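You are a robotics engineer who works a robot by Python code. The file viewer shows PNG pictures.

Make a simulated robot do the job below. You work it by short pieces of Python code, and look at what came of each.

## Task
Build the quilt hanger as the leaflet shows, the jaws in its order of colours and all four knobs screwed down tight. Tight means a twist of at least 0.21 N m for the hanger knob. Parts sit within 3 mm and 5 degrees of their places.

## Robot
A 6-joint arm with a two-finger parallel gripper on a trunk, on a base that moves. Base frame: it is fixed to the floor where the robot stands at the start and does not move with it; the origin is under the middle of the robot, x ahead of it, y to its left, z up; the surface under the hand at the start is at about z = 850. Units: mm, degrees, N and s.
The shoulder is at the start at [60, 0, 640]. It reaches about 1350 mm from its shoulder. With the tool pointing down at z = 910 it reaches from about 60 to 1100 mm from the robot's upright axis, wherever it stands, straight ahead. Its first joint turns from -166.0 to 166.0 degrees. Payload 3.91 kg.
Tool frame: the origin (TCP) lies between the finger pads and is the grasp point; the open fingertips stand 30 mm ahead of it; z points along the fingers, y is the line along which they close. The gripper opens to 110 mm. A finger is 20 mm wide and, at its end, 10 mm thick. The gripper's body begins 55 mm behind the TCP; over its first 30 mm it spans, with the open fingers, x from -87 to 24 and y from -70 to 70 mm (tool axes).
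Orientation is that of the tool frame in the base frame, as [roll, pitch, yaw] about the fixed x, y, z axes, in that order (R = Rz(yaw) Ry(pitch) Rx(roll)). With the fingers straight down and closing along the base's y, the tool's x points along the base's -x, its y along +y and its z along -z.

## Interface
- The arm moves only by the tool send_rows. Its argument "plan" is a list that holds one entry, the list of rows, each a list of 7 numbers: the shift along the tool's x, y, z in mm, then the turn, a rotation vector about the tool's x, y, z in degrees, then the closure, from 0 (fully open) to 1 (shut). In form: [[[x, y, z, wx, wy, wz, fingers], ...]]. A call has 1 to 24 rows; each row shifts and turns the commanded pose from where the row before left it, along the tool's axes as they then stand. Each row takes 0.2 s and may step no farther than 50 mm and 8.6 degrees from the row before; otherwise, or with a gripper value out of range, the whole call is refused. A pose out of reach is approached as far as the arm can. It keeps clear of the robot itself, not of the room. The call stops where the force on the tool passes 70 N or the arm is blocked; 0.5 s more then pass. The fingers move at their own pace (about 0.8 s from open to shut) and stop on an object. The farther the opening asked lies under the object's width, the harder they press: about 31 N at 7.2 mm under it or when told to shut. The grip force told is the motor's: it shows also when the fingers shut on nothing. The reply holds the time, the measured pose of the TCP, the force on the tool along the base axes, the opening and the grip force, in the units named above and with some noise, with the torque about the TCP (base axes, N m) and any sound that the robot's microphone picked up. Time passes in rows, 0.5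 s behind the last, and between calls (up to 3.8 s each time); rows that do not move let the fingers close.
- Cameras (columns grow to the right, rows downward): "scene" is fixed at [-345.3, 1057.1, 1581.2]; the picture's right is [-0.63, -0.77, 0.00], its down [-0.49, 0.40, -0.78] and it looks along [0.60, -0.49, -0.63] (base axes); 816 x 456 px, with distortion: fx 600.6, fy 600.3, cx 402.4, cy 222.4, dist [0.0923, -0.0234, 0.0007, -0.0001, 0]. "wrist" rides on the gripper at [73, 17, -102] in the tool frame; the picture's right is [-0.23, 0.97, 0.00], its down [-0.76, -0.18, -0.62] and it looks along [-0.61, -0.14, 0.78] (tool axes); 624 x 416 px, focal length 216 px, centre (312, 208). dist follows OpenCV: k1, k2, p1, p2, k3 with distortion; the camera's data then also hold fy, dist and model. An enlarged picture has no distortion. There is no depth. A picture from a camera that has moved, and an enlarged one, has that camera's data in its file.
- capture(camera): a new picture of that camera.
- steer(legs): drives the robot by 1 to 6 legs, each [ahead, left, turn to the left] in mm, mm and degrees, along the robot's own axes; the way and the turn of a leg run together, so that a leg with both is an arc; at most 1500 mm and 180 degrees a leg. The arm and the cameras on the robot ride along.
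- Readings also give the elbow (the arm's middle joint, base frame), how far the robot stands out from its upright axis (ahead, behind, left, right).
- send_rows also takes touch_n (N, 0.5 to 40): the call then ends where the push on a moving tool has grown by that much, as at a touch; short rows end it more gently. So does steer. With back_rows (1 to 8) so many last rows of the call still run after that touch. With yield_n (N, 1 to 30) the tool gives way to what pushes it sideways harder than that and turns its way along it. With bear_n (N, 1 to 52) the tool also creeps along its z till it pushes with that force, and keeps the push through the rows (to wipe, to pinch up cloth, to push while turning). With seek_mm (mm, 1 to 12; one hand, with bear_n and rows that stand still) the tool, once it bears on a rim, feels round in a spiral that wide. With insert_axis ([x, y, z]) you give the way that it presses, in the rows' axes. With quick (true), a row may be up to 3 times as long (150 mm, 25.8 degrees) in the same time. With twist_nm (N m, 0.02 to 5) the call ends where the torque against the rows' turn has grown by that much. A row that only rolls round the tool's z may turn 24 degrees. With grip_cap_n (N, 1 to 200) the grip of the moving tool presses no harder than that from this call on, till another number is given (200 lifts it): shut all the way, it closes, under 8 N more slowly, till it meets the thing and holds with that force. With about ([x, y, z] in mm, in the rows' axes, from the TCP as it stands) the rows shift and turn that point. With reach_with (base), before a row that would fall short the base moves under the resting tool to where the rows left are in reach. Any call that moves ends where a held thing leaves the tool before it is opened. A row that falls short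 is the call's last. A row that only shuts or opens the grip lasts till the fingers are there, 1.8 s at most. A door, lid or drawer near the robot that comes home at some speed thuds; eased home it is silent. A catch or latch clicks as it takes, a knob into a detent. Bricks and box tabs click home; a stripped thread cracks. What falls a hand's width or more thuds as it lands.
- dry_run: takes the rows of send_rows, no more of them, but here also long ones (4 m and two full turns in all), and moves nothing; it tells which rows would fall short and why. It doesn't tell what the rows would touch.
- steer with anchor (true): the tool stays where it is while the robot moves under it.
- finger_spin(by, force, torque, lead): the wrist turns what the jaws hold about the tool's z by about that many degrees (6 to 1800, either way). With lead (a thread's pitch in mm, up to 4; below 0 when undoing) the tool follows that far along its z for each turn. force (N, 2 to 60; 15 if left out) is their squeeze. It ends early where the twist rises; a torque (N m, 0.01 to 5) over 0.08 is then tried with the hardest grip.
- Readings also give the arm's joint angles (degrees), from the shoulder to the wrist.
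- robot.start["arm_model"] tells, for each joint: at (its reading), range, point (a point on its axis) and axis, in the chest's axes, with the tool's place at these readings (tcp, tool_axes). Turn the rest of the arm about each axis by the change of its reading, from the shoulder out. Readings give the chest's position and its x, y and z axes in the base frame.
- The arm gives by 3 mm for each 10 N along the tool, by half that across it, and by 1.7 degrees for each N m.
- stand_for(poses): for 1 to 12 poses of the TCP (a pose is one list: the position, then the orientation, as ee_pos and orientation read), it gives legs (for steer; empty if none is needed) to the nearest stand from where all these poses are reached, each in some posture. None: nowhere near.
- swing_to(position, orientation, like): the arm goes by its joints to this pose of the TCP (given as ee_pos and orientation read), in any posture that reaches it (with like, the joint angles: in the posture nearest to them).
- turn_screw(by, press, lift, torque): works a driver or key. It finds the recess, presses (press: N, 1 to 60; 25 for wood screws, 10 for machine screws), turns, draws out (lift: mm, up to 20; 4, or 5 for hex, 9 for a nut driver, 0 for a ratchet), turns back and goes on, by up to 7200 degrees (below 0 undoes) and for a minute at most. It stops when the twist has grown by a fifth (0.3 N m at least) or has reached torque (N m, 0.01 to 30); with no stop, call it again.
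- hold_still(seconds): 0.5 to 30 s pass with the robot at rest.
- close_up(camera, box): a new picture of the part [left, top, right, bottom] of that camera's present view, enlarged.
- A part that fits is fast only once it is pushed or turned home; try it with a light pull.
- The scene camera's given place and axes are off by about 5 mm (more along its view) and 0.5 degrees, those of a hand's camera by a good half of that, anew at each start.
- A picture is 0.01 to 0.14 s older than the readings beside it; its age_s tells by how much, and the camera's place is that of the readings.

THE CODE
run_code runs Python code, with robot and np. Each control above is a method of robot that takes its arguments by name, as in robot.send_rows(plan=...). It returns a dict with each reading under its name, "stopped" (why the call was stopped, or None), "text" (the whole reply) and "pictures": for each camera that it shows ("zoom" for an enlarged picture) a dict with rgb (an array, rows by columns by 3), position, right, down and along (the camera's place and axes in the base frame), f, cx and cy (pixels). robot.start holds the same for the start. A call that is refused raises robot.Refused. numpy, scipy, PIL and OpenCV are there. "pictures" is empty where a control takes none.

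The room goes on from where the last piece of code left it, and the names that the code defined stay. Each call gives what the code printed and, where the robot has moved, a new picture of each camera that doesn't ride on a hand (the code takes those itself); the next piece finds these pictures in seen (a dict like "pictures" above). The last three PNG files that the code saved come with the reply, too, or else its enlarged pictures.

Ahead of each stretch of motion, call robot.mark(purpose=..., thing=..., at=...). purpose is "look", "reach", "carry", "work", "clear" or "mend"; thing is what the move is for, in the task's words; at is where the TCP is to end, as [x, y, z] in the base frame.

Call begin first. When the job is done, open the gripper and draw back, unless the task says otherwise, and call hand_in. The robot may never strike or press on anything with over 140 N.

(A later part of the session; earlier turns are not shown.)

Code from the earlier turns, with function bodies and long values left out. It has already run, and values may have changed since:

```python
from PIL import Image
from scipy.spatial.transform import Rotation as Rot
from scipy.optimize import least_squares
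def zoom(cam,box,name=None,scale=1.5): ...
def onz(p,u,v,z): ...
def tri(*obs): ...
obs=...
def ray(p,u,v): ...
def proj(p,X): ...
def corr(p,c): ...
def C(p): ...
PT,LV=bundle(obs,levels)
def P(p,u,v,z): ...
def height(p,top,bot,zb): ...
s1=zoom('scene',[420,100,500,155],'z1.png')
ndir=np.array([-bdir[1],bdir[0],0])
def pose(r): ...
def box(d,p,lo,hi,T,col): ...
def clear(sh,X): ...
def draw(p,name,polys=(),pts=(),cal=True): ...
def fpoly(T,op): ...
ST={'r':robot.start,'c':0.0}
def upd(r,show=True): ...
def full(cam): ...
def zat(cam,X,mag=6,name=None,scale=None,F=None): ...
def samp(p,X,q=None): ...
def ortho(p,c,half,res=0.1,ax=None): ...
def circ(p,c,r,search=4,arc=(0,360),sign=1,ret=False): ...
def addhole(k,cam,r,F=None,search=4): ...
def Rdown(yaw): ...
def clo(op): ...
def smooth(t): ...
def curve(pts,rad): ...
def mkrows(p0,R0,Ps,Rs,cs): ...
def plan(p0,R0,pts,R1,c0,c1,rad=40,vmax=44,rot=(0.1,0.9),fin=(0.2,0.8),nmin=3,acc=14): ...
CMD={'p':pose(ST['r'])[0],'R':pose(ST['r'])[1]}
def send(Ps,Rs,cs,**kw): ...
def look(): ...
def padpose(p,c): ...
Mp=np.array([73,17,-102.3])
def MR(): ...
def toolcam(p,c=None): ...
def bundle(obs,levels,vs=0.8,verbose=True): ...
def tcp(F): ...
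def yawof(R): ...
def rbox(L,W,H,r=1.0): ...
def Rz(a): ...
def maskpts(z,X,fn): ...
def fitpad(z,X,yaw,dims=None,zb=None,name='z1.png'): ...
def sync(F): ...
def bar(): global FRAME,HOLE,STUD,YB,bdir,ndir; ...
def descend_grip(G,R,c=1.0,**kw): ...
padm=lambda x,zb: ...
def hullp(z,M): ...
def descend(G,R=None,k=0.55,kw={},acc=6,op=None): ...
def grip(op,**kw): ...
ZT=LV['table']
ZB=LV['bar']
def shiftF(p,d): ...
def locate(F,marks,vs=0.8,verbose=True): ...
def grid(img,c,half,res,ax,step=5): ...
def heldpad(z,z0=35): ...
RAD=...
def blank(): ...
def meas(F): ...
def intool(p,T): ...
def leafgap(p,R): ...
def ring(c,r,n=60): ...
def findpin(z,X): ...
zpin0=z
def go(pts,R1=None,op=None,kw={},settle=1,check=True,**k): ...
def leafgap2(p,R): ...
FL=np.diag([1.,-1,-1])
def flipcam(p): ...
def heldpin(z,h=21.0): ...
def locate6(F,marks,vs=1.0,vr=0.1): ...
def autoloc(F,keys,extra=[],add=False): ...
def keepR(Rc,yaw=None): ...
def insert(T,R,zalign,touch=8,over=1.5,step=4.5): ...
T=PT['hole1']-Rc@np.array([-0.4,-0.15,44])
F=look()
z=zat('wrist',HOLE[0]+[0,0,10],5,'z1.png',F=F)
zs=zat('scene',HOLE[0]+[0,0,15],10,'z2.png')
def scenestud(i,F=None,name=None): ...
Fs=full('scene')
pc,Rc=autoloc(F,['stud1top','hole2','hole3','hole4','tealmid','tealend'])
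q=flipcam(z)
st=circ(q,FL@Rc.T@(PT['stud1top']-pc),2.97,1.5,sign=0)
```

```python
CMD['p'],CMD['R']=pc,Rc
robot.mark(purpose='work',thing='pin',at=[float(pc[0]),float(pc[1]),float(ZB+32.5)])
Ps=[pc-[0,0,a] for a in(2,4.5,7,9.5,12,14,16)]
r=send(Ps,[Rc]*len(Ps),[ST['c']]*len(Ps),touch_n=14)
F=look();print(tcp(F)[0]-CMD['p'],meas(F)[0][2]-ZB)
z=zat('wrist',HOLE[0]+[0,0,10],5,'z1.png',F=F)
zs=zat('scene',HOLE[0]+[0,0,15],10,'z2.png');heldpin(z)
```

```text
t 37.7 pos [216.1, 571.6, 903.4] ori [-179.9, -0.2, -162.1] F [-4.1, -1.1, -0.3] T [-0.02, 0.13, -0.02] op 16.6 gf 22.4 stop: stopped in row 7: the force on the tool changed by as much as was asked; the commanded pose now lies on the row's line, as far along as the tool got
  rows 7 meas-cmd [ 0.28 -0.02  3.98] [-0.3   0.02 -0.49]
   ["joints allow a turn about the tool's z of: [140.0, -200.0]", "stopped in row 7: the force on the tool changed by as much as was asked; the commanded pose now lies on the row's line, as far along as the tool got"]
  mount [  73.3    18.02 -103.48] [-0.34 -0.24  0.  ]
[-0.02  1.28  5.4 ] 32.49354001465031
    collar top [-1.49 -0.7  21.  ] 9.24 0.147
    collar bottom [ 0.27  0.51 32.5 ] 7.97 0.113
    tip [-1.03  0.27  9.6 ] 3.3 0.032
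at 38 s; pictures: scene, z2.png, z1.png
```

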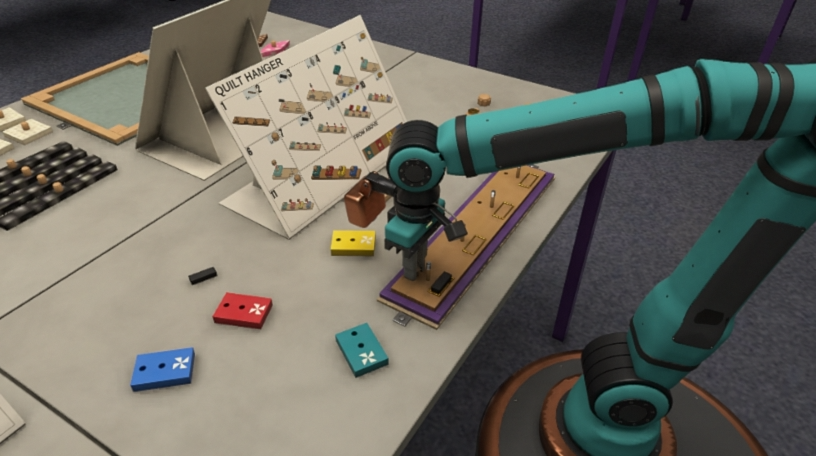

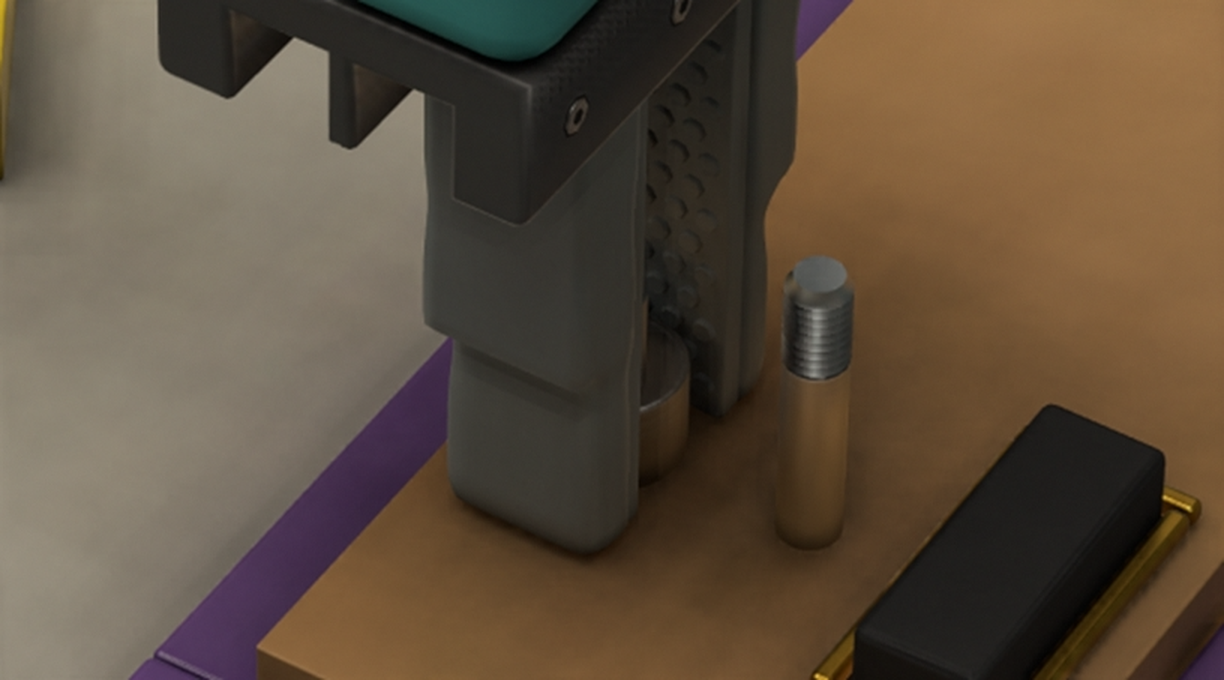

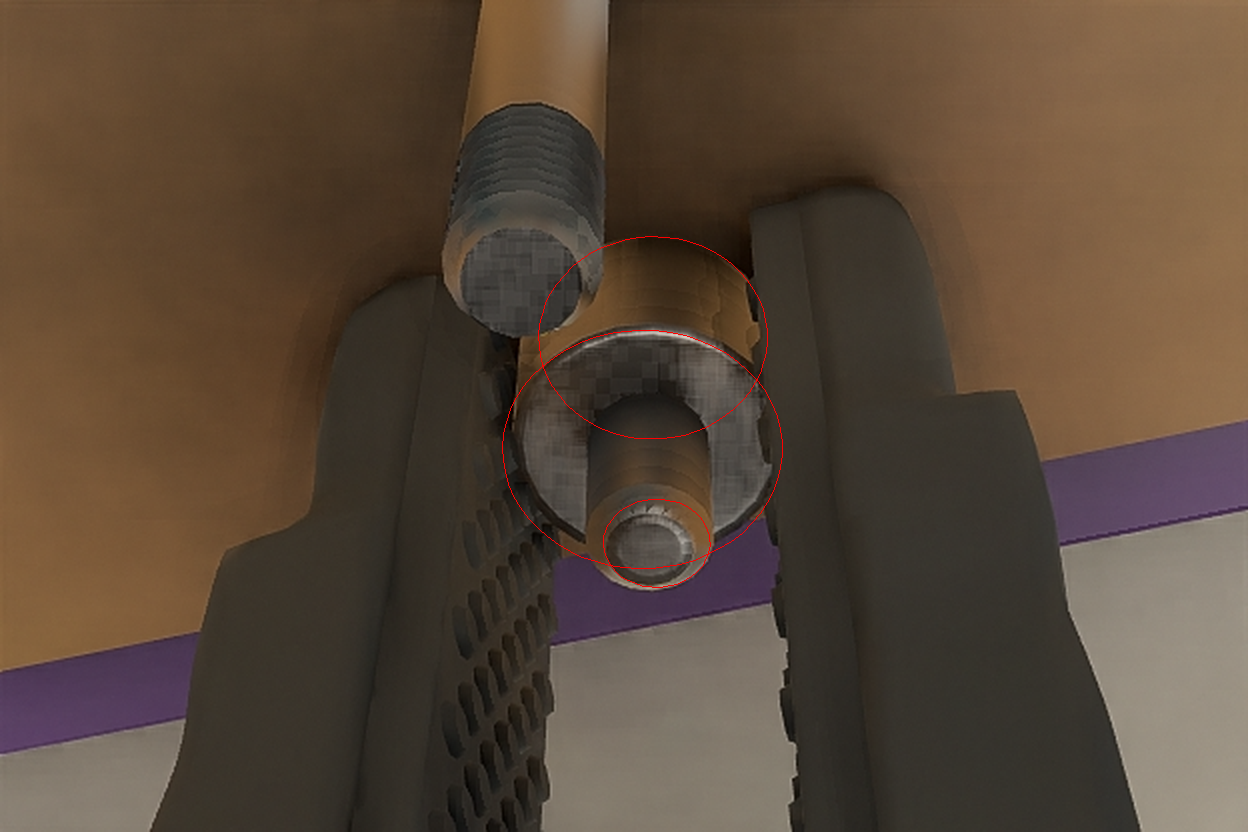

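```python
CMD['p'],CMD['R']=meas(F)
robot.mark(purpose='clear',thing='pin',at=[float(CMD['p'][0]),float(CMD['p'][1]),955])
r=grip(27)
def jawpose(a,b):
    d=b-a;return a,(np.degrees(np.arctan2(d[1],d[0]))+180)%360
X,yaw=jawpose(PT['tealmid'],PT['tealend']);print(X,yaw)
H=np.r_[X[:2],ZT+33+30]
robot.mark(purpose='reach',thing='teal jaw',at=[float(X[0]),float(X[1]),float(ZT+33)])
r=go([np.r_[CMD['p'][:2],962],np.r_[X[:2],962],H],Rdown(yaw),op=70,rad=[(32,45),(55,35)],fin=(0.3,0.75),rot=(0.25,0.85),acc=11)
F=look();print(tcp(F)[0]-CMD['p'])
z=zat('wrist',X,3,'z1.png',F=F)
zs=zat('scene',HOLE[0]+[0,0,15],10,'z2.png')
```

```text
t 38.7 pos [216.1, 571.5, 903.5] ori [-179.9, -0.3, -162.1] F [1.0, -0.4, -0.9] T [-0.01, -0.02, -0.02] op 26.9 gf 0.2 stop: None
  rows 1 meas-cmd [ 0.2  -0.95 -0.82] [-0.26  0.26 -0.01]
   ['mean force: [-0.04, -0.24, -0.29]', "joints allow a turn about the tool's z of: [140.0, -200.0]"]
[154.64 730.36 863.85] 167.69994929050011
  leaflet gap 165
t 41.2 pos [154.7, 731.3, 911.4] ori [-179.8, 0.1, 168.1] F [-0.2, -0.6, -0.5] T [0.0, 0.04, 0.01] op 70.4 gf 0.1 stop: None
  rows 11 meas-cmd [ 0.06  0.94 -0.18] [-0.22 -0.06  0.4 ]
   ["joints allow a turn about the tool's z of: [90.0, -240.0]"]
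  mount [  72.76   15.03 -104.18] [-0.18  0.    0.15]
[-0.22 -1.18  1.68]
at 41 s; pictures: scene, z1.png, z2.png
```

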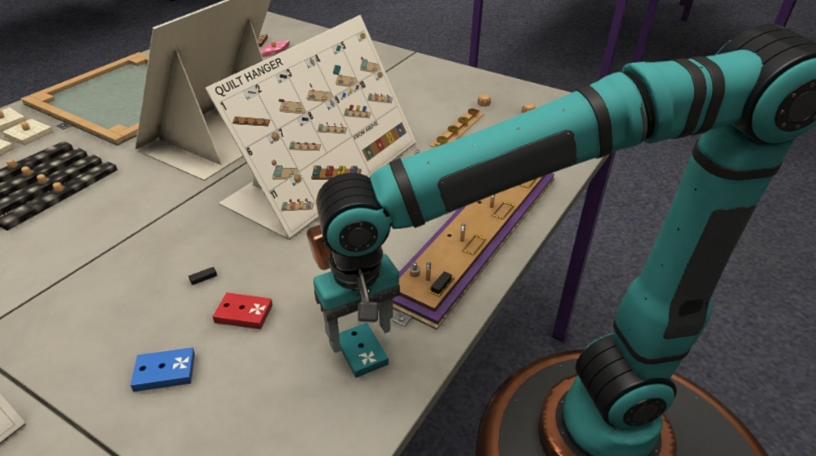

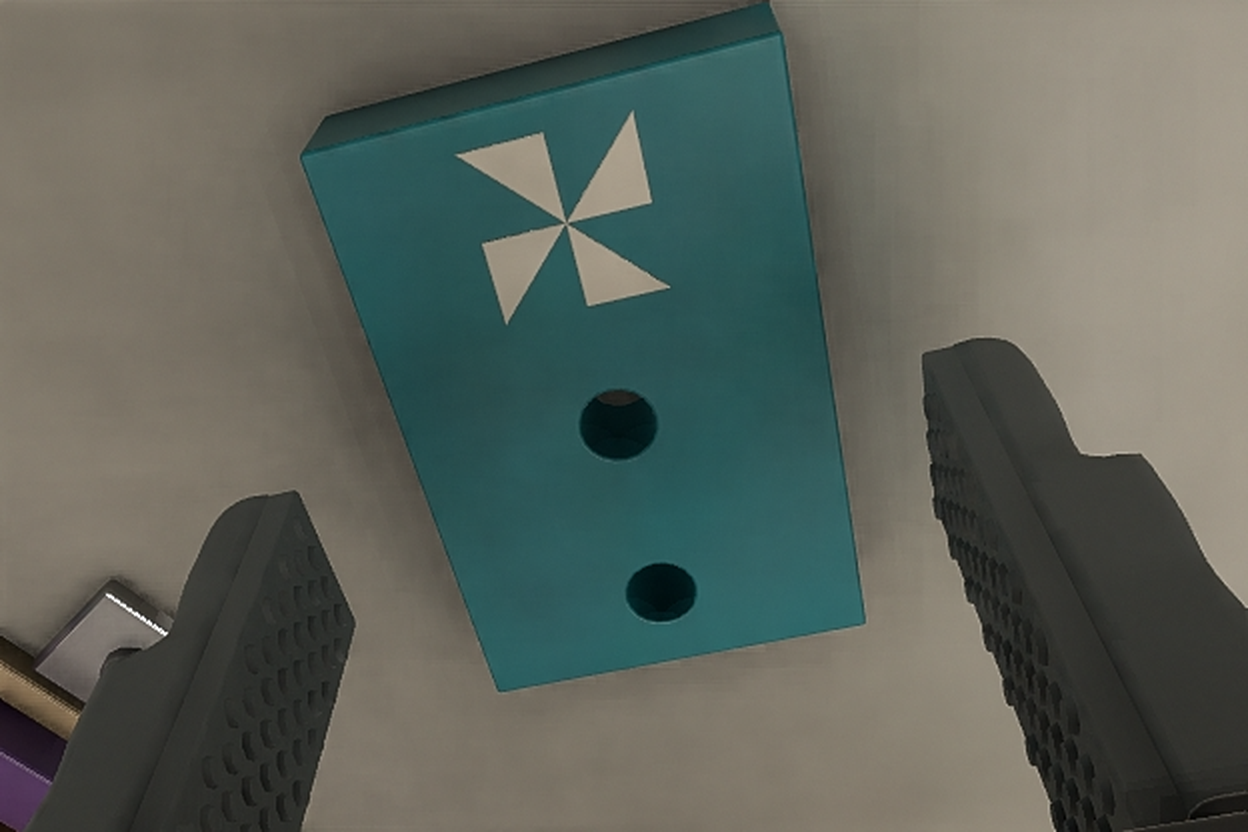

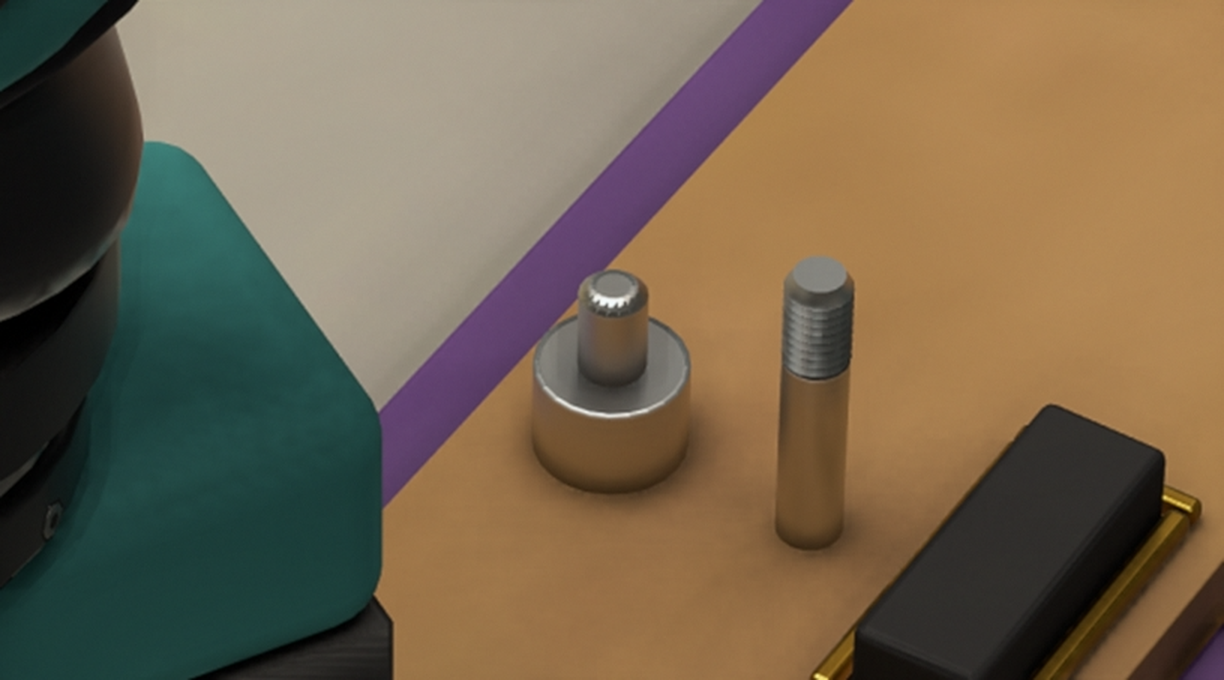

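```python
BARK=['hole1','hole2','hole3','hole4','stud1top','stud2top','stud3top','stud4top','barc1','barc2','barc3','barc4']
PT0={k:PT[k].copy() for k in BARK}
def updbar(keys):
    Fs=full('scene');A=[];B=[]
    for k in keys:
        zz_=zat('scene',PT[k],10,F=Fs);c,rr,e=circ(zz_,PT[k],RAD[k],1.6,sign=0 if k.startswith('stud') else 1)
        ok=e<0.08 and abs(rr-RAD[k])<0.2;print('   ',k,(c-PT0[k])[:2],round(rr,2),round(e,3),ok)
        if ok: A.append(PT0[k]);B.append(c)
    if len(A)<2: return
    A=np.array(A);B=np.array(B);o=PT0['hole2']
    T_=lambda x,A:(A-o)@Rz(x[2]).T+o+[x[0],x[1],0]
    s=least_squares(lambda x:np.r_[(T_(x,A)-B)[:,:2].ravel()/0.12,x[2]/0.2],np.zeros(3),loss='soft_l1');print('  bar',s.x,(s.fun[:-1]*.12).round(2))
    for k in BARK: PT[k]=T_(s.x,PT0[k])
    bar()
updbar(['hole2','hole3','hole4','stud1top','stud2top','stud3top','stud4top'])
print('pin collar',circ(zs,HOLE[0]+[0,0,11.5],8.6,1.5,arc=(40,230),sign=0),HOLE[0])
def findjaw(F,a,b,search=5):
    z=zat('wrist',(a+b)/2,4,F=F)
    c1=circ(z,a,4.85,search);c2=circ(z,b+c1[0]-a,4.85,2.5);print('jaw',c1,c2,np.linalg.norm(c1[0]-c2[0]))
    assert c1[2]<0.1 and c2[2]<0.1
    return jawpose(c1[0],c2[0])
X,yaw=findjaw(F,PT['tealmid'],PT['tealend'])
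sync(F);G=np.r_[X[:2],ZT+33]
r=descend(G,Rdown(yaw),kw=dict(touch_n=4))
if r['stopped'] is None: r=grip(45)
F=look();z=zat('wrist',X,3,'z1.png',F=F)
def heldjaw(F,h):
    p,R=tcp(F);z=zat('wrist',p+R@[-10,0,h],4,F=F);q=flipcam(z)
    c1=circ(q,[0,0,-h],4.85,4);c2=circ(q,c1[0]+[-26.1,0,0],4.85,2)
    L=np.linalg.norm(c1[0]-c2[0]);print('held jaw',FL@c1[0],FL@c2[0],c1[1:],c2[1:],L);return FL@c1[0],FL@c2[0]
hj=heldjaw(F,meas(F)[0][2]-LV['jaw'])
```

```text
hole2 [ 0.44 -0.06] 4.43 0.036 True
    hole3 [ 0.24 -0.08] 4.41 0.029 True
    hole4 [0.07 1.15] 4.63 0.519 False
    stud1top [ 0.88 -0.15] 2.97 0.004 True
    stud2top [ 0.61 -0.25] 2.97 0.02 True
    stud3top [0.41 0.5 ] 3.43 0.508 False
    stud4top [-0.54  1.54] 2.59 0.564 False
  bar [ 0.55 -0.16 -0.13] [ 0.11 -0.1   0.06 -0.17 -0.09  0.12 -0.07  0.14]
pin collar (array([218.11, 571.1 , 883.37]), np.float64(9.003632268666982), 0.1136913963817916) [216.9  571.6  871.87]
jaw (array([155.02, 728.99, 863.85]), np.float64(4.934538431804284), 0.04006379120002501) (array([180.64, 723.48, 863.9 ]), np.float64(4.910645964121583), 0.03331295143006052) 26.204136178610504
t 43.2 pos [154.1, 731.2, 880.1] ori [179.8, 0.1, 168.0] F [-0.7, 0.8, 0.5] T [-0.05, 0.01, -0.01] op 70.4 gf 0.0 stop: None
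  rows 5 meas-cmd [-0.92  2.21 -1.48] [ 0.17 -0.14  0.15]
   ["joints allow a turn about the tool's z of: [90.0, -240.0]"]
t 43.8 pos [154.4, 731.4, 879.9] ori [179.9, 0.0, 168.0] F [-0.4, 0.1, 0.7] T [-0.03, 0.03, -0.01] op 53.4 gf 24.2 stop: None
  rows 1 meas-cmd [-0.62  2.41 -1.68] [ 0.1  -0.02  0.15]
   ['mean force: [-0.26, -0.12, 0.57]', "joints allow a turn about the tool's z of: [90.0, -240.0]"]
  mount [  73.93   17.08 -103.77] [-0.16 -0.17  0.18]
held jaw [ 0.04 -0.24 17.09] [-26.1   -0.25  17.09] (np.float64(4.921185357592616), 0.03912300067906349) (np.float64(4.901773378837437), 0.037714039618151673) 26.140194103859958
at 44 s; pictures: scene, z1.png
```

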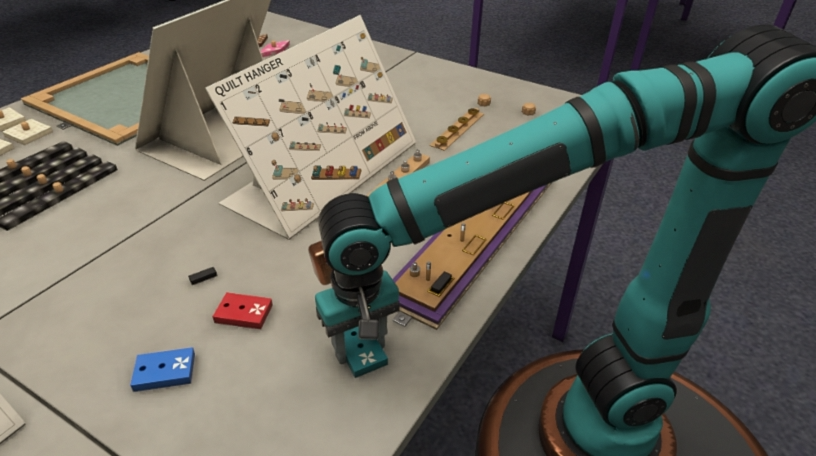

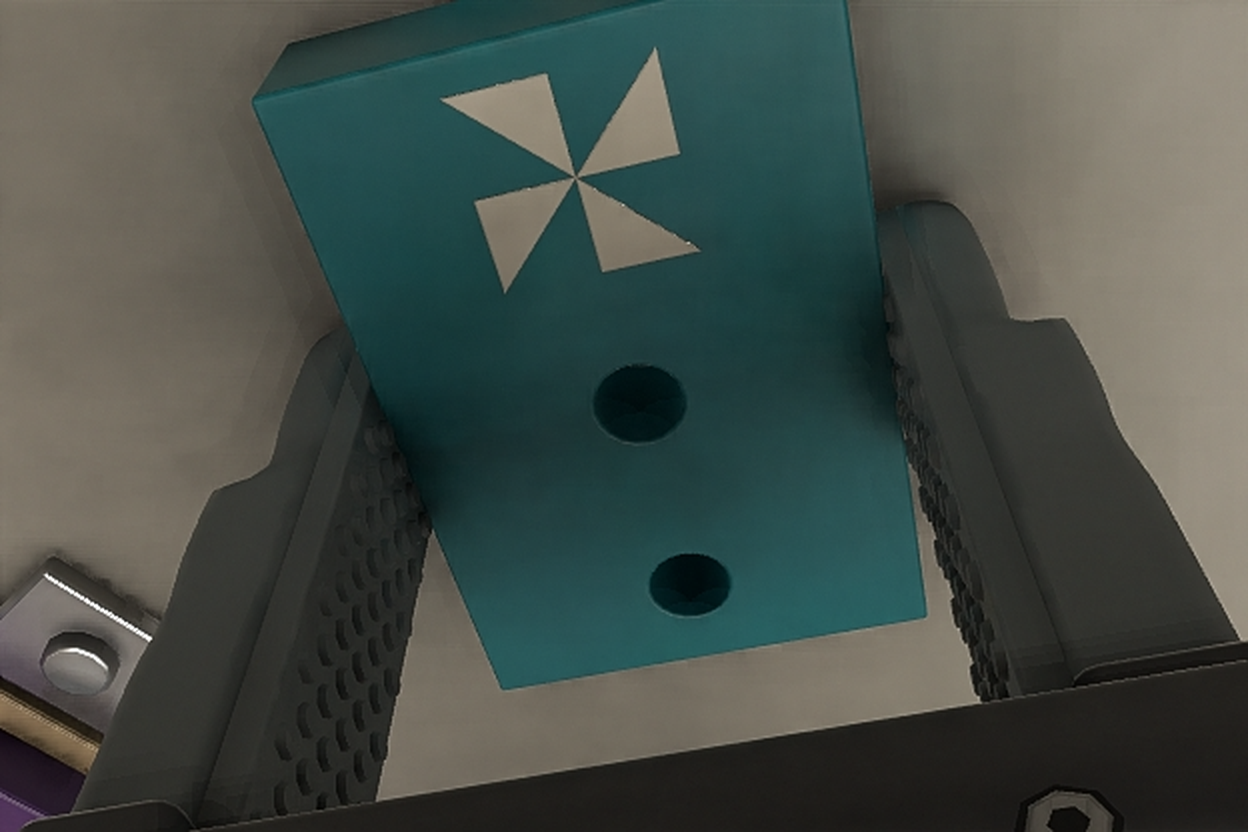

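```python
draw(zs,'z3.png',[(ring(HOLE[0]+[0,0,h],rr),'red') for h,rr in((0,9),(11.5,8.6),(22.9,2.3))])
ZS=LV['stud'];JT=15.3
T=np.r_[STUD[0][:2],ZB+11.5+hj[0][2]+JT]
robot.mark(purpose='carry',thing='teal jaw',at=list(map(float,T)))
p=CMD['p'];zh_=ZS+hj[0][2]+JT+8
r=go([np.r_[p[:2],975],np.r_[T[:2],975],np.r_[T[:2],zh_]],Rdown(YB),rad=[(60,55),(40,18)],rot=(0.15,0.8),acc=10)
F=look();print(tcp(F)[0]-CMD['p'])
Image.fromarray(F['rgb']).resize((1248,832),Image.LANCZOS).save('z1.png')
pc,Rc=autoloc(F,['hole2','hole3','hole4','stud2top','stud3top']);print(pc-CMD['p'],yawof(Rc),Rc[:,2]*57.3)
hj=heldjaw(F,hj[0][2])
zs=zat('scene',STUD[0]+[0,0,35],7,'z2.png')
```

```text
leaflet gap 193
t 46.3 pos [193.4, 565.4, 946.4] ori [179.7, 0.2, -162.1] F [0.6, 0.1, -1.2] T [0.0, -0.02, -0.03] op 52.9 gf 30.9 stop: None
  rows 11 meas-cmd [ 1.31  1.92 -4.72] [ 0.35 -0.1  -0.21]
   ["joints allow a turn about the tool's z of: [140.0, -200.0]"]
  mount [  74.79   18.4  -102.87] [-0.05 -0.11 -0.01]
[-0.62  2.58 -4.01]
    hole2 [-0.66  1.82] 4.47 0.006 True
    hole3 [-0.36  1.61] 4.46 0.033 True
    hole4 [-0.05  1.36] 4.43 0.064 True
    stud2top [-0.68  1.63] 2.98 0.008 True
    stud3top [-0.34  1.23] 2.98 0.032 True
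  locate [ 1.34 -1.77 -0.54 -0.02  0.02 -0.11] res [-0.3 -0.1 -0.7 -0.1 -0.4 -0.3 -0.   0.3  1.1  0.1]
[ 0.7   0.62 -4.58] 197.8261395134118 [  0.19   0.23 -57.3 ]
held jaw [-0.03 -0.29 17.09] [-26.17  -0.31  17.09] (np.float64(4.940327864134103), 0.06062739817876084) (np.float64(4.885993268603614), 0.03853355217649668) 26.133883292619792
at 46 s; pictures: scene, z3.png, z1.png, z2.png
```

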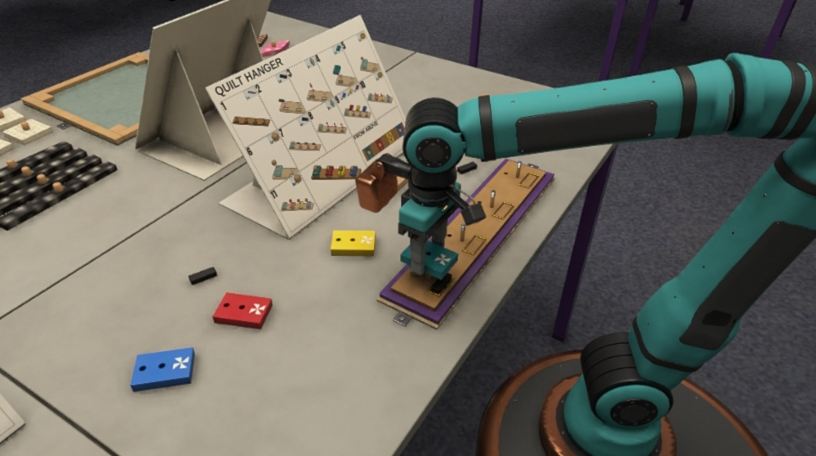

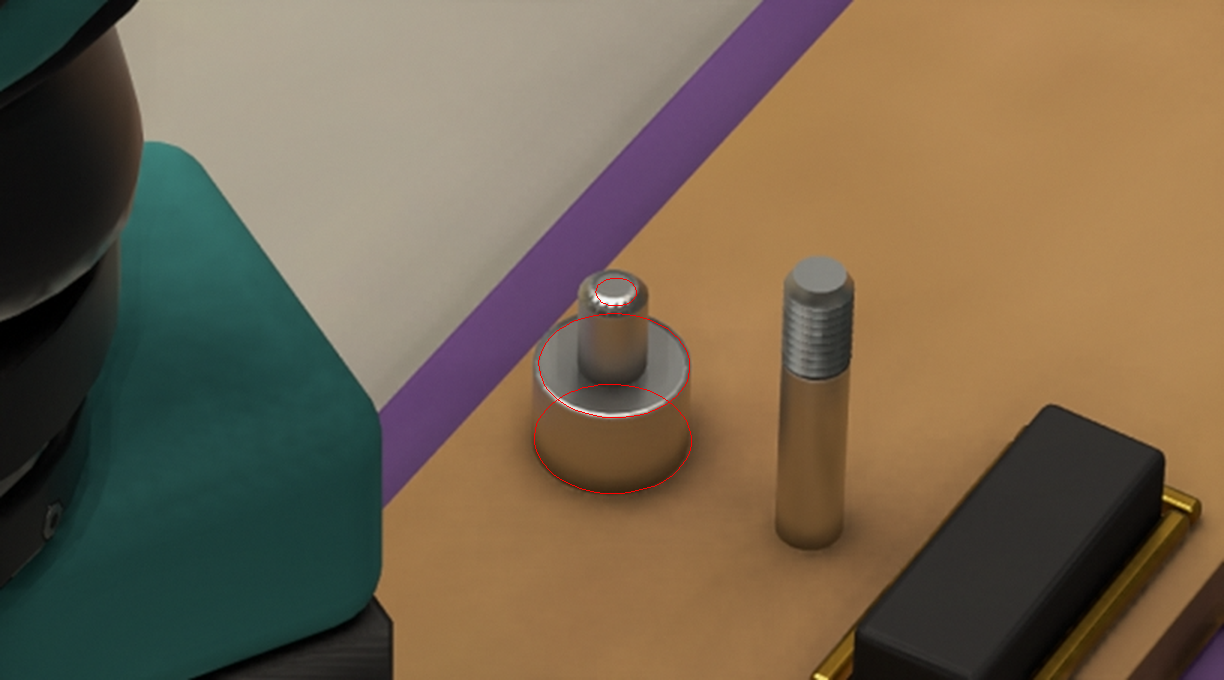

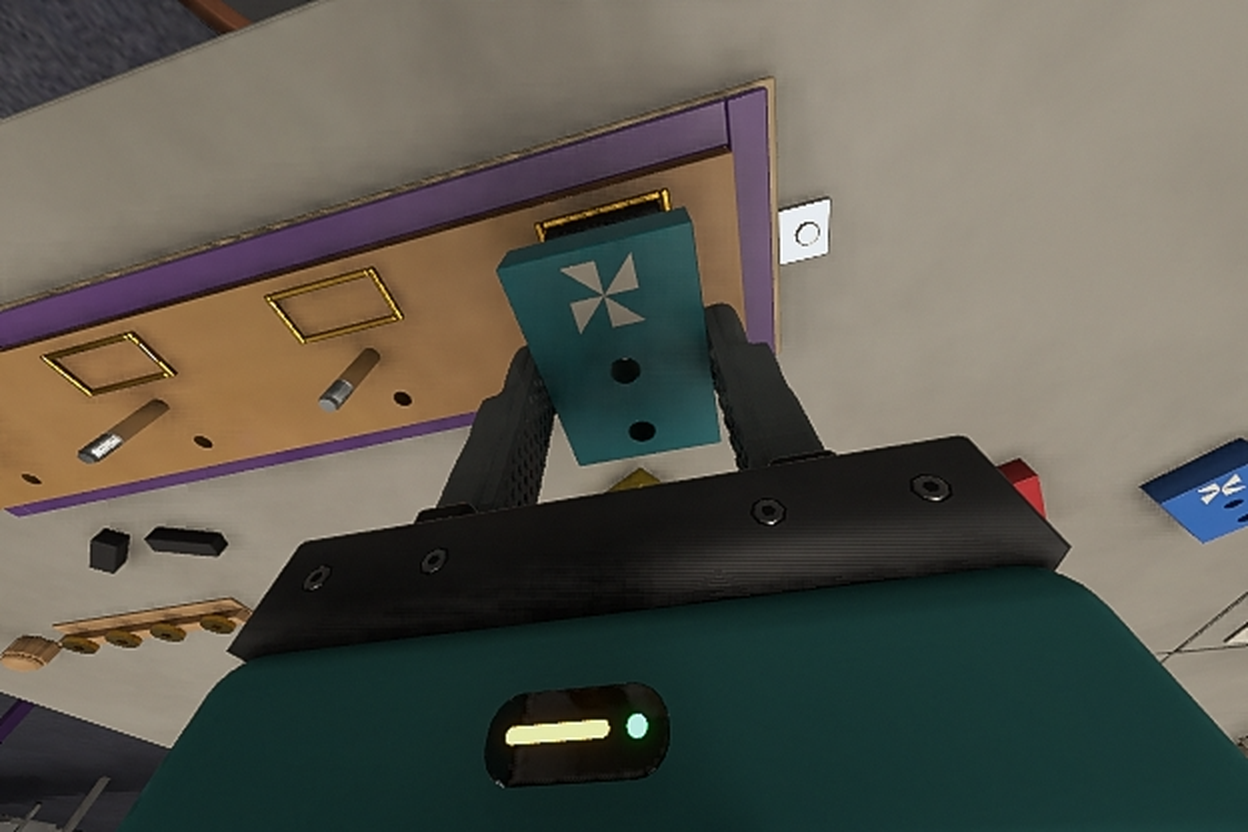

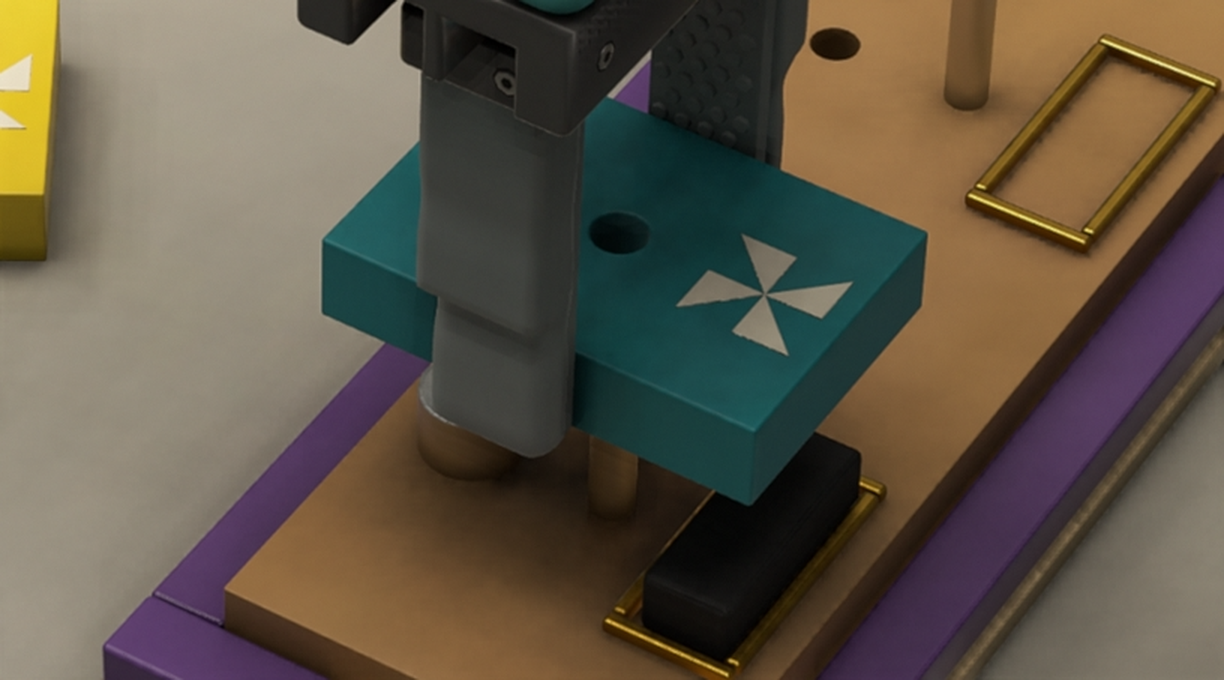

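```python
r=upd(robot.hold_still(seconds=0.5))
F=look();pc2,Rc2=autoloc(F,['hole2','hole3','hole4','stud2top','stud3top']);print(pc2-pc,yawof(Rc2),Rc2[:,2]*57.3)
zs2=zat('scene',STUD[0]+[0,0,35],7,'z2.png')
c=circ(zs,pc+Rc@hj[0],4.85,2);print('scene: jaw hole',c,'wrist says',pc+Rc@hj[0])
c=circ(zs2,pc+Rc@hj[0],4.85,2);print('scene: jaw hole',c,'wrist says',pc2+Rc2@hj[0],STUD[0],PT['stud1top'])
```

```text
t 46.8 pos [193.4, 565.4, 946.3] ori [179.7, 0.2, -162.1] F [0.4, 0.2, -0.9] T [-0.01, -0.05, -0.01] op 52.9 gf 31.4 stop: None
  mount [  74.79   18.4  -102.97] [-0.06 -0.1   0.02]
    hole2 [-0.6   1.76] 4.48 0.037 True
    hole3 [-0.26  1.5 ] 4.47 0.02 True
    hole4 [0.05 1.17] 4.43 0.055 True
    stud2top [-0.61  1.57] 2.99 0.005 True
    stud3top [-0.22  1.07] 2.98 0.025 True
  locate [ 1.33 -1.79 -0.62 -0.02  0.02 -0.11] res [-0.2 -0.  -0.8 -0.2 -0.3 -0.2 -0.   0.3  1.1 -0. ]
[-0.04 -0.01 -0.09] 197.8033216224116 [  0.18   0.25 -57.3 ]
scene: jaw hole (array([193.3 , 562.98, 929.45]), np.float64(4.800001963680671), 0.07209752272503334) wrist says [192.96 563.91 929.45]
scene: jaw hole (array([192.92, 563.39, 929.45]), np.float64(4.8024487290335305), 0.060505770357229594) wrist says [192.92 563.91 929.35] [192.09 563.48 871.87] [192.05 563.48 910.71]
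at 47 s; pictures: scene, z2.png
```

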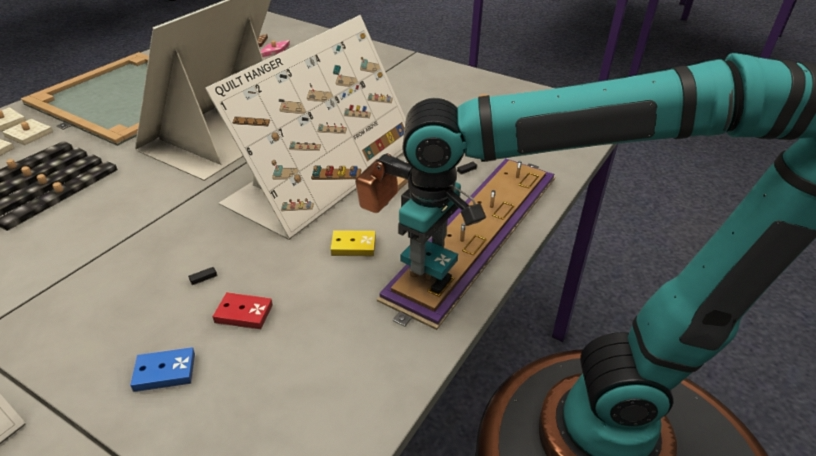

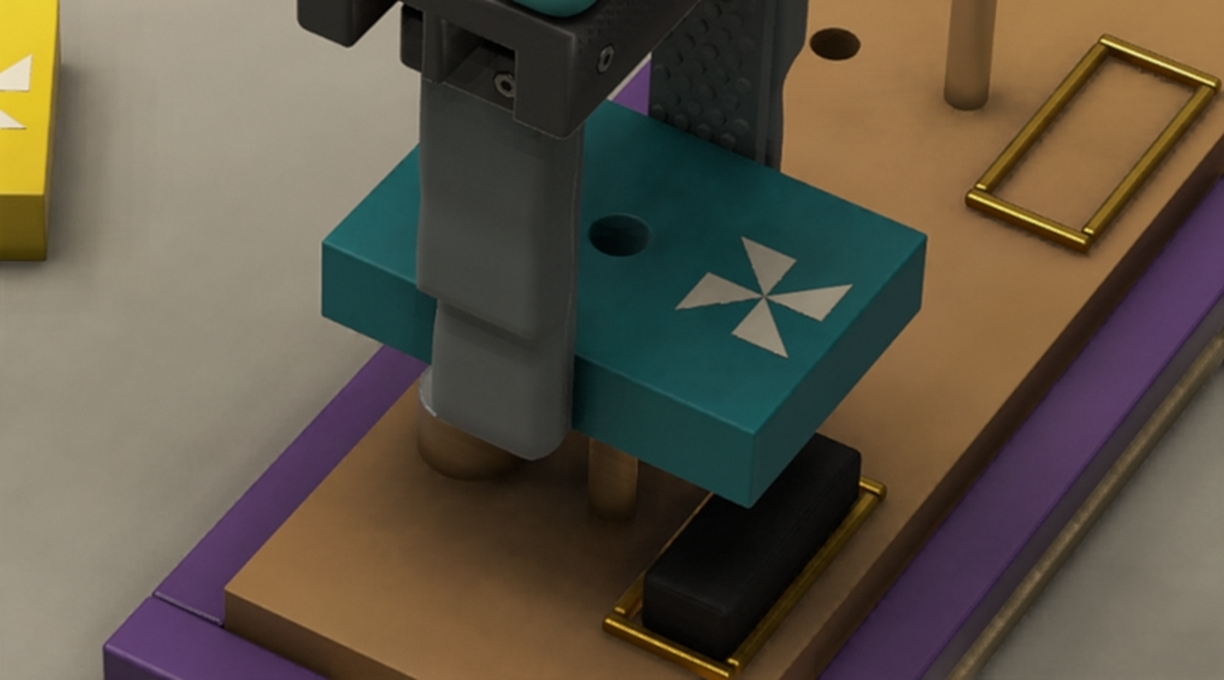

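```python
pc,Rc=pc2,Rc2;CMD['p'],CMD['R']=pc,Rc
R=keepR(Rc,YB);T=STUD[0]-R@(hj[0]+[0,0,8]);T[2]=ZB+11.5+hj[0][2]+JT;T+=-0.2*ndir;print(T-pc)
robot.mark(purpose='carry',thing='teal jaw',at=list(map(float,T)))
r=insert(T,R,pc[2]-2.5,touch=8,over=3)
F=look();print(tcp(F)[0]-CMD['p'],meas(F)[0][2]-T[2])
z=zat('wrist',STUD[0]+[0,0,27],3,'z1.png',F=F)
zs=zat('scene',STUD[0]+[0,0,20],7,'z2.png')
```

```text
[ -1.05  -0.52 -30.73]
t 49.9 pos [191.0, 564.4, 916.4] ori [179.7, 0.2, -161.6] F [1.1, 1.0, 0.2] T [-0.01, -0.02, 0.04] op 52.9 gf 30.9 stop: None
  rows 13 meas-cmd [-0.7   0.83  3.69] [0.1  0.08 0.29]
   ["joints allow a turn about the tool's z of: [140.0, -200.0]"]
  mount [  73.87   16.91 -103.17] [-0.19 -0.03  0.04]
[-1.51  0.48  4.54] 1.2422639645045592
at 50 s; pictures: scene, z1.png, z2.png
```

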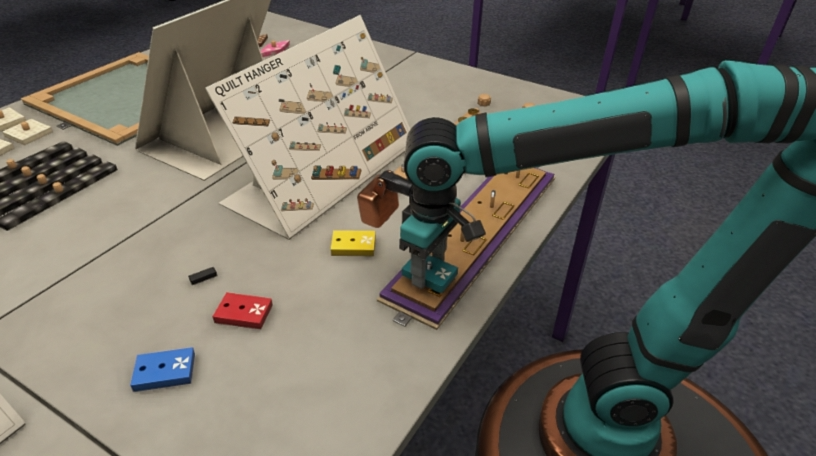

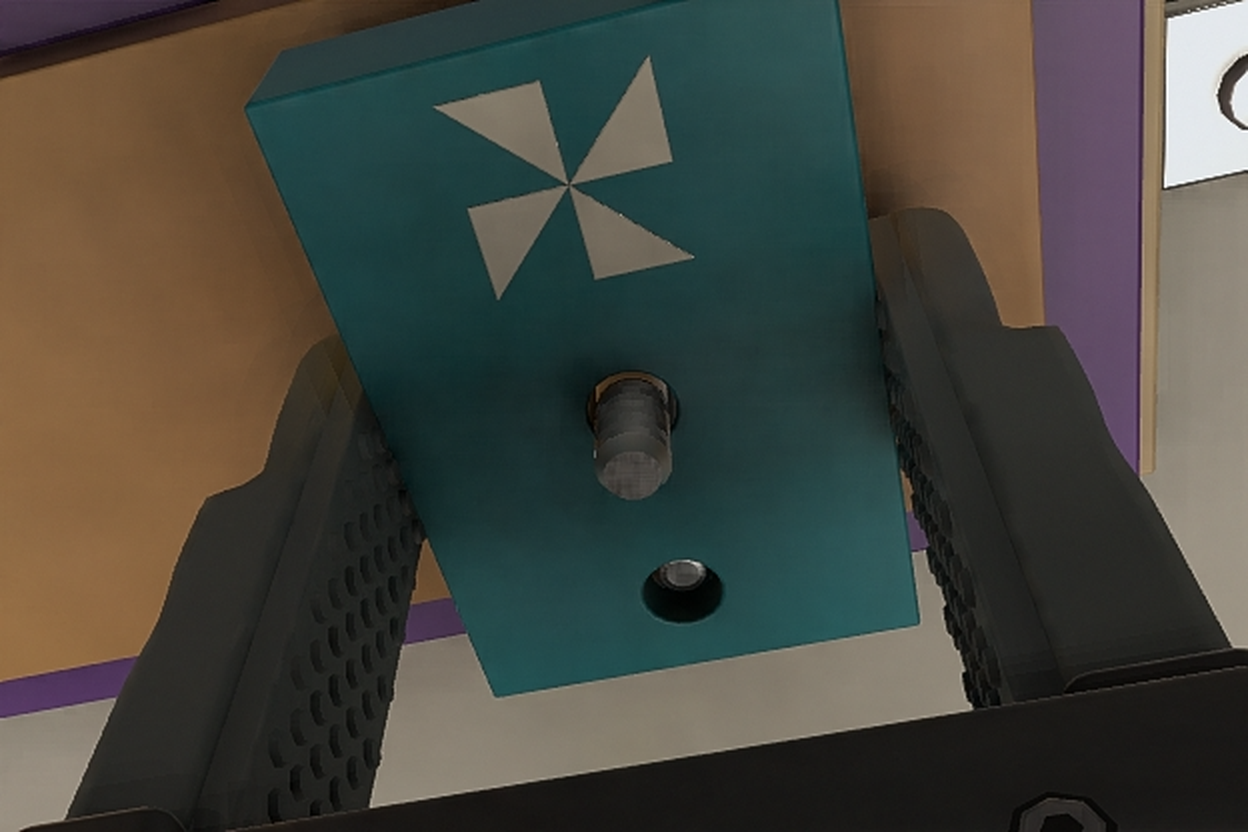

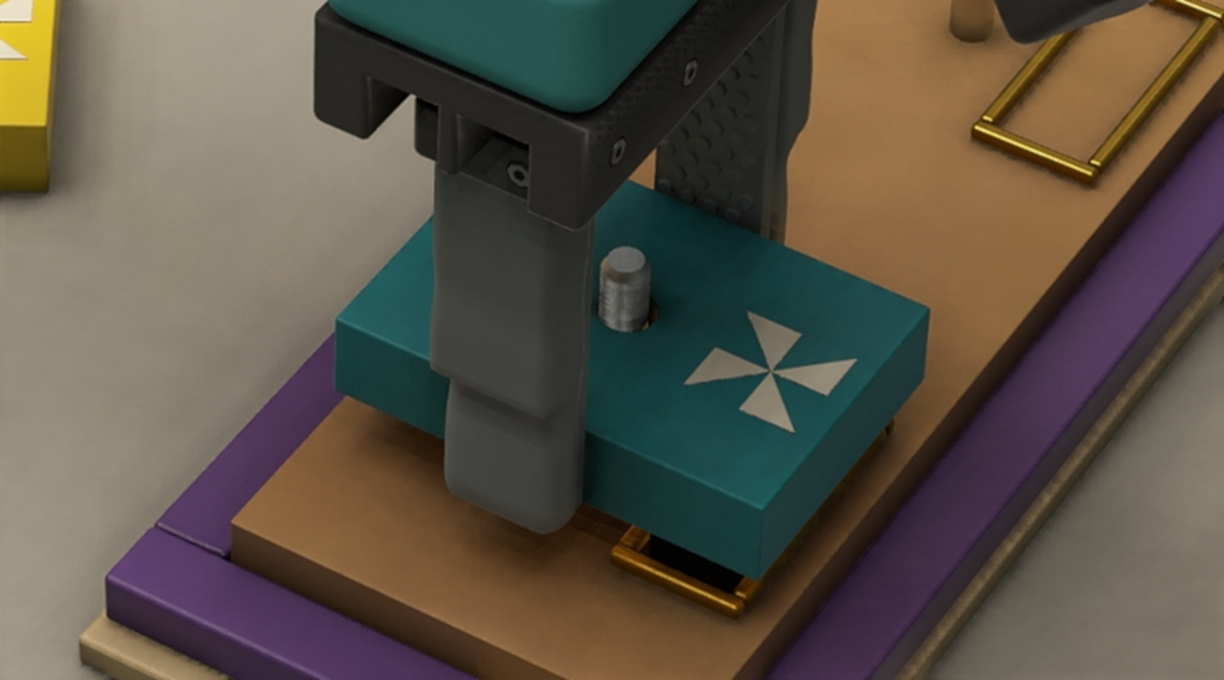

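```python
s1['view']='S'
ph=height(s1,(424,612),(424,621),ZT);rh=height(s1,(358,550),(358,584),ZT+ph);print('plate',ph,'rail',rh)
zr=ZT+ph+rh
e1=(P(s1,304,535,zr)+P(s1,358,550,zr))/2;e2=(P(s1,802,97,zr)+P(s1,851,112,zr))/2;print(e1,e2,np.linalg.norm(P(s1,304,535,zr)-P(s1,358,550,zr)))
dr=(e2-e1)/np.linalg.norm(e2-e1);print('rail dir',np.degrees(np.arctan2(dr[1],dr[0]))%360)
for zw in (zr+3,zr+4,zr+5):
    a=P(s1,390,477,zw);b=P(s1,770,133,zw);print(zw,a,b,np.cross(dr,a-e1)[2],np.cross(dr,b-e1)[2])
print('thick',height(s1,(390,513),(390,531),zr))
ZW=zr+4;WASH=[P(s1,390,477,ZW)+(P(s1,770,133,ZW)-P(s1,390,477,ZW))*i/3 for i in range(4)];YW=np.degrees(np.arctan2(dr[1],dr[0]))%360
def go(pts,R1=None,op=None,kw={},tail=(4,3,2),check=True,**k):
    """the last point is reached by a few slow, straight rows down"""
    R1=CMD['R'] if R1 is None else R1
    pts=[np.array(p,float) for p in pts];E=pts[-1].copy();pts[-1]=E+[0,0,sum(tail)]
    Ps,Rs,cs=plan(CMD['p'],CMD['R'],pts,R1,ST['c'],ST['c'] if op is None else clo(op),**k)
    n=len(tail);Ps=list(Ps)+[pts[-1]-[0,0,a] for a in np.cumsum(tail)];Rs=list(Rs)+[Rs[-1]]*n;cs=list(cs)+[cs[-1]]*n
    g=min(leafgap2(a,b) for a,b in zip(Ps,Rs));print('  leaflet gap',round(g),'rows',len(Ps))
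    assert g>15 or not check
    return send(Ps,Rs,cs,**kw)
CMD['p'],CMD['R']=meas(F)
robot.mark(purpose='clear',thing='teal jaw',at=[float(CMD['p'][0]),float(CMD['p'][1]),965])
r=grip(64)
X=WASH[0];H=np.r_[X[:2],ZW+30+16]
robot.mark(purpose='reach',thing='washer',at=[float(X[0]),float(X[1]),float(ZW+24.5)])
r=go([np.r_[CMD['p'][:2],975],np.r_[X[:2],975],H],Rdown(YW),op=42,rad=[(30,40),(70,45)],fin=(0.3,0.75),rot=(0.12,0.82),acc=12)
F=look();print(tcp(F)[0]-CMD['p'])
z=zat('wrist',X,4,'z1.png',F=F)
zs=zat('scene',STUD[0]+[0,0,20],7,'z2.png')
Image.fromarray(F['rgb']).resize((1248,832),Image.LANCZOS).save('z3.png')
```

```text
plate 1.9426718229051403 rail 7.3319060240582985
[522.74 248.13 857.86] [585.7   57.86 857.86] 11.060859579395203
rail dir 288.3090365462816
860.8586953327033 [529.59 227.46 860.86] [580.46  79.21 860.86] 0.013632392508297286 1.7316667091397093
861.8586953327033 [528.39 228.6  861.86] [579.18  80.56 861.86] -0.7712596046642455 0.9444036776046332
862.8586953327033 [527.18 229.75 862.86] [577.9   81.91 862.86] -1.5561516018366452 0.15714064606931544
thick 3.868316690693405
t 50.6 pos [191.3, 564.6, 916.4] ori [179.7, 0.2, -161.6] F [0.2, -0.2, -0.8] T [0.01, 0.02, 0.0] op 63.9 gf 0.0 stop: None
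  rows 1 meas-cmd [ 0.83  0.43 -0.56] [-0.02 -0.01  0.01]
   ['mean force: [0.39, 0.01, -0.18]', "joints allow a turn about the tool's z of: [140.0, -200.0]"]
  leaflet gap 36 rows 23
t 55.9 pos [529.7, 229.5, 905.8] ori [179.9, 0.0, -71.4] F [-0.1, 0.6, 0.0] T [0.01, 0.01, 0.01] op 42.0 gf 0.1 stop: None
  rows 23 meas-cmd [ 1.31  0.9  -2.06] [-0.03  0.09  0.29]
   ["joints allow a turn about the tool's z of: [280.0, -50.0]"]
  mount [  74.58   17.47 -103.37] [-0.22 -0.09  0.07]
[ 1.3  -0.69 -0.94]
at 56 s; pictures: scene, z1.png, z2.png, z3.png
```

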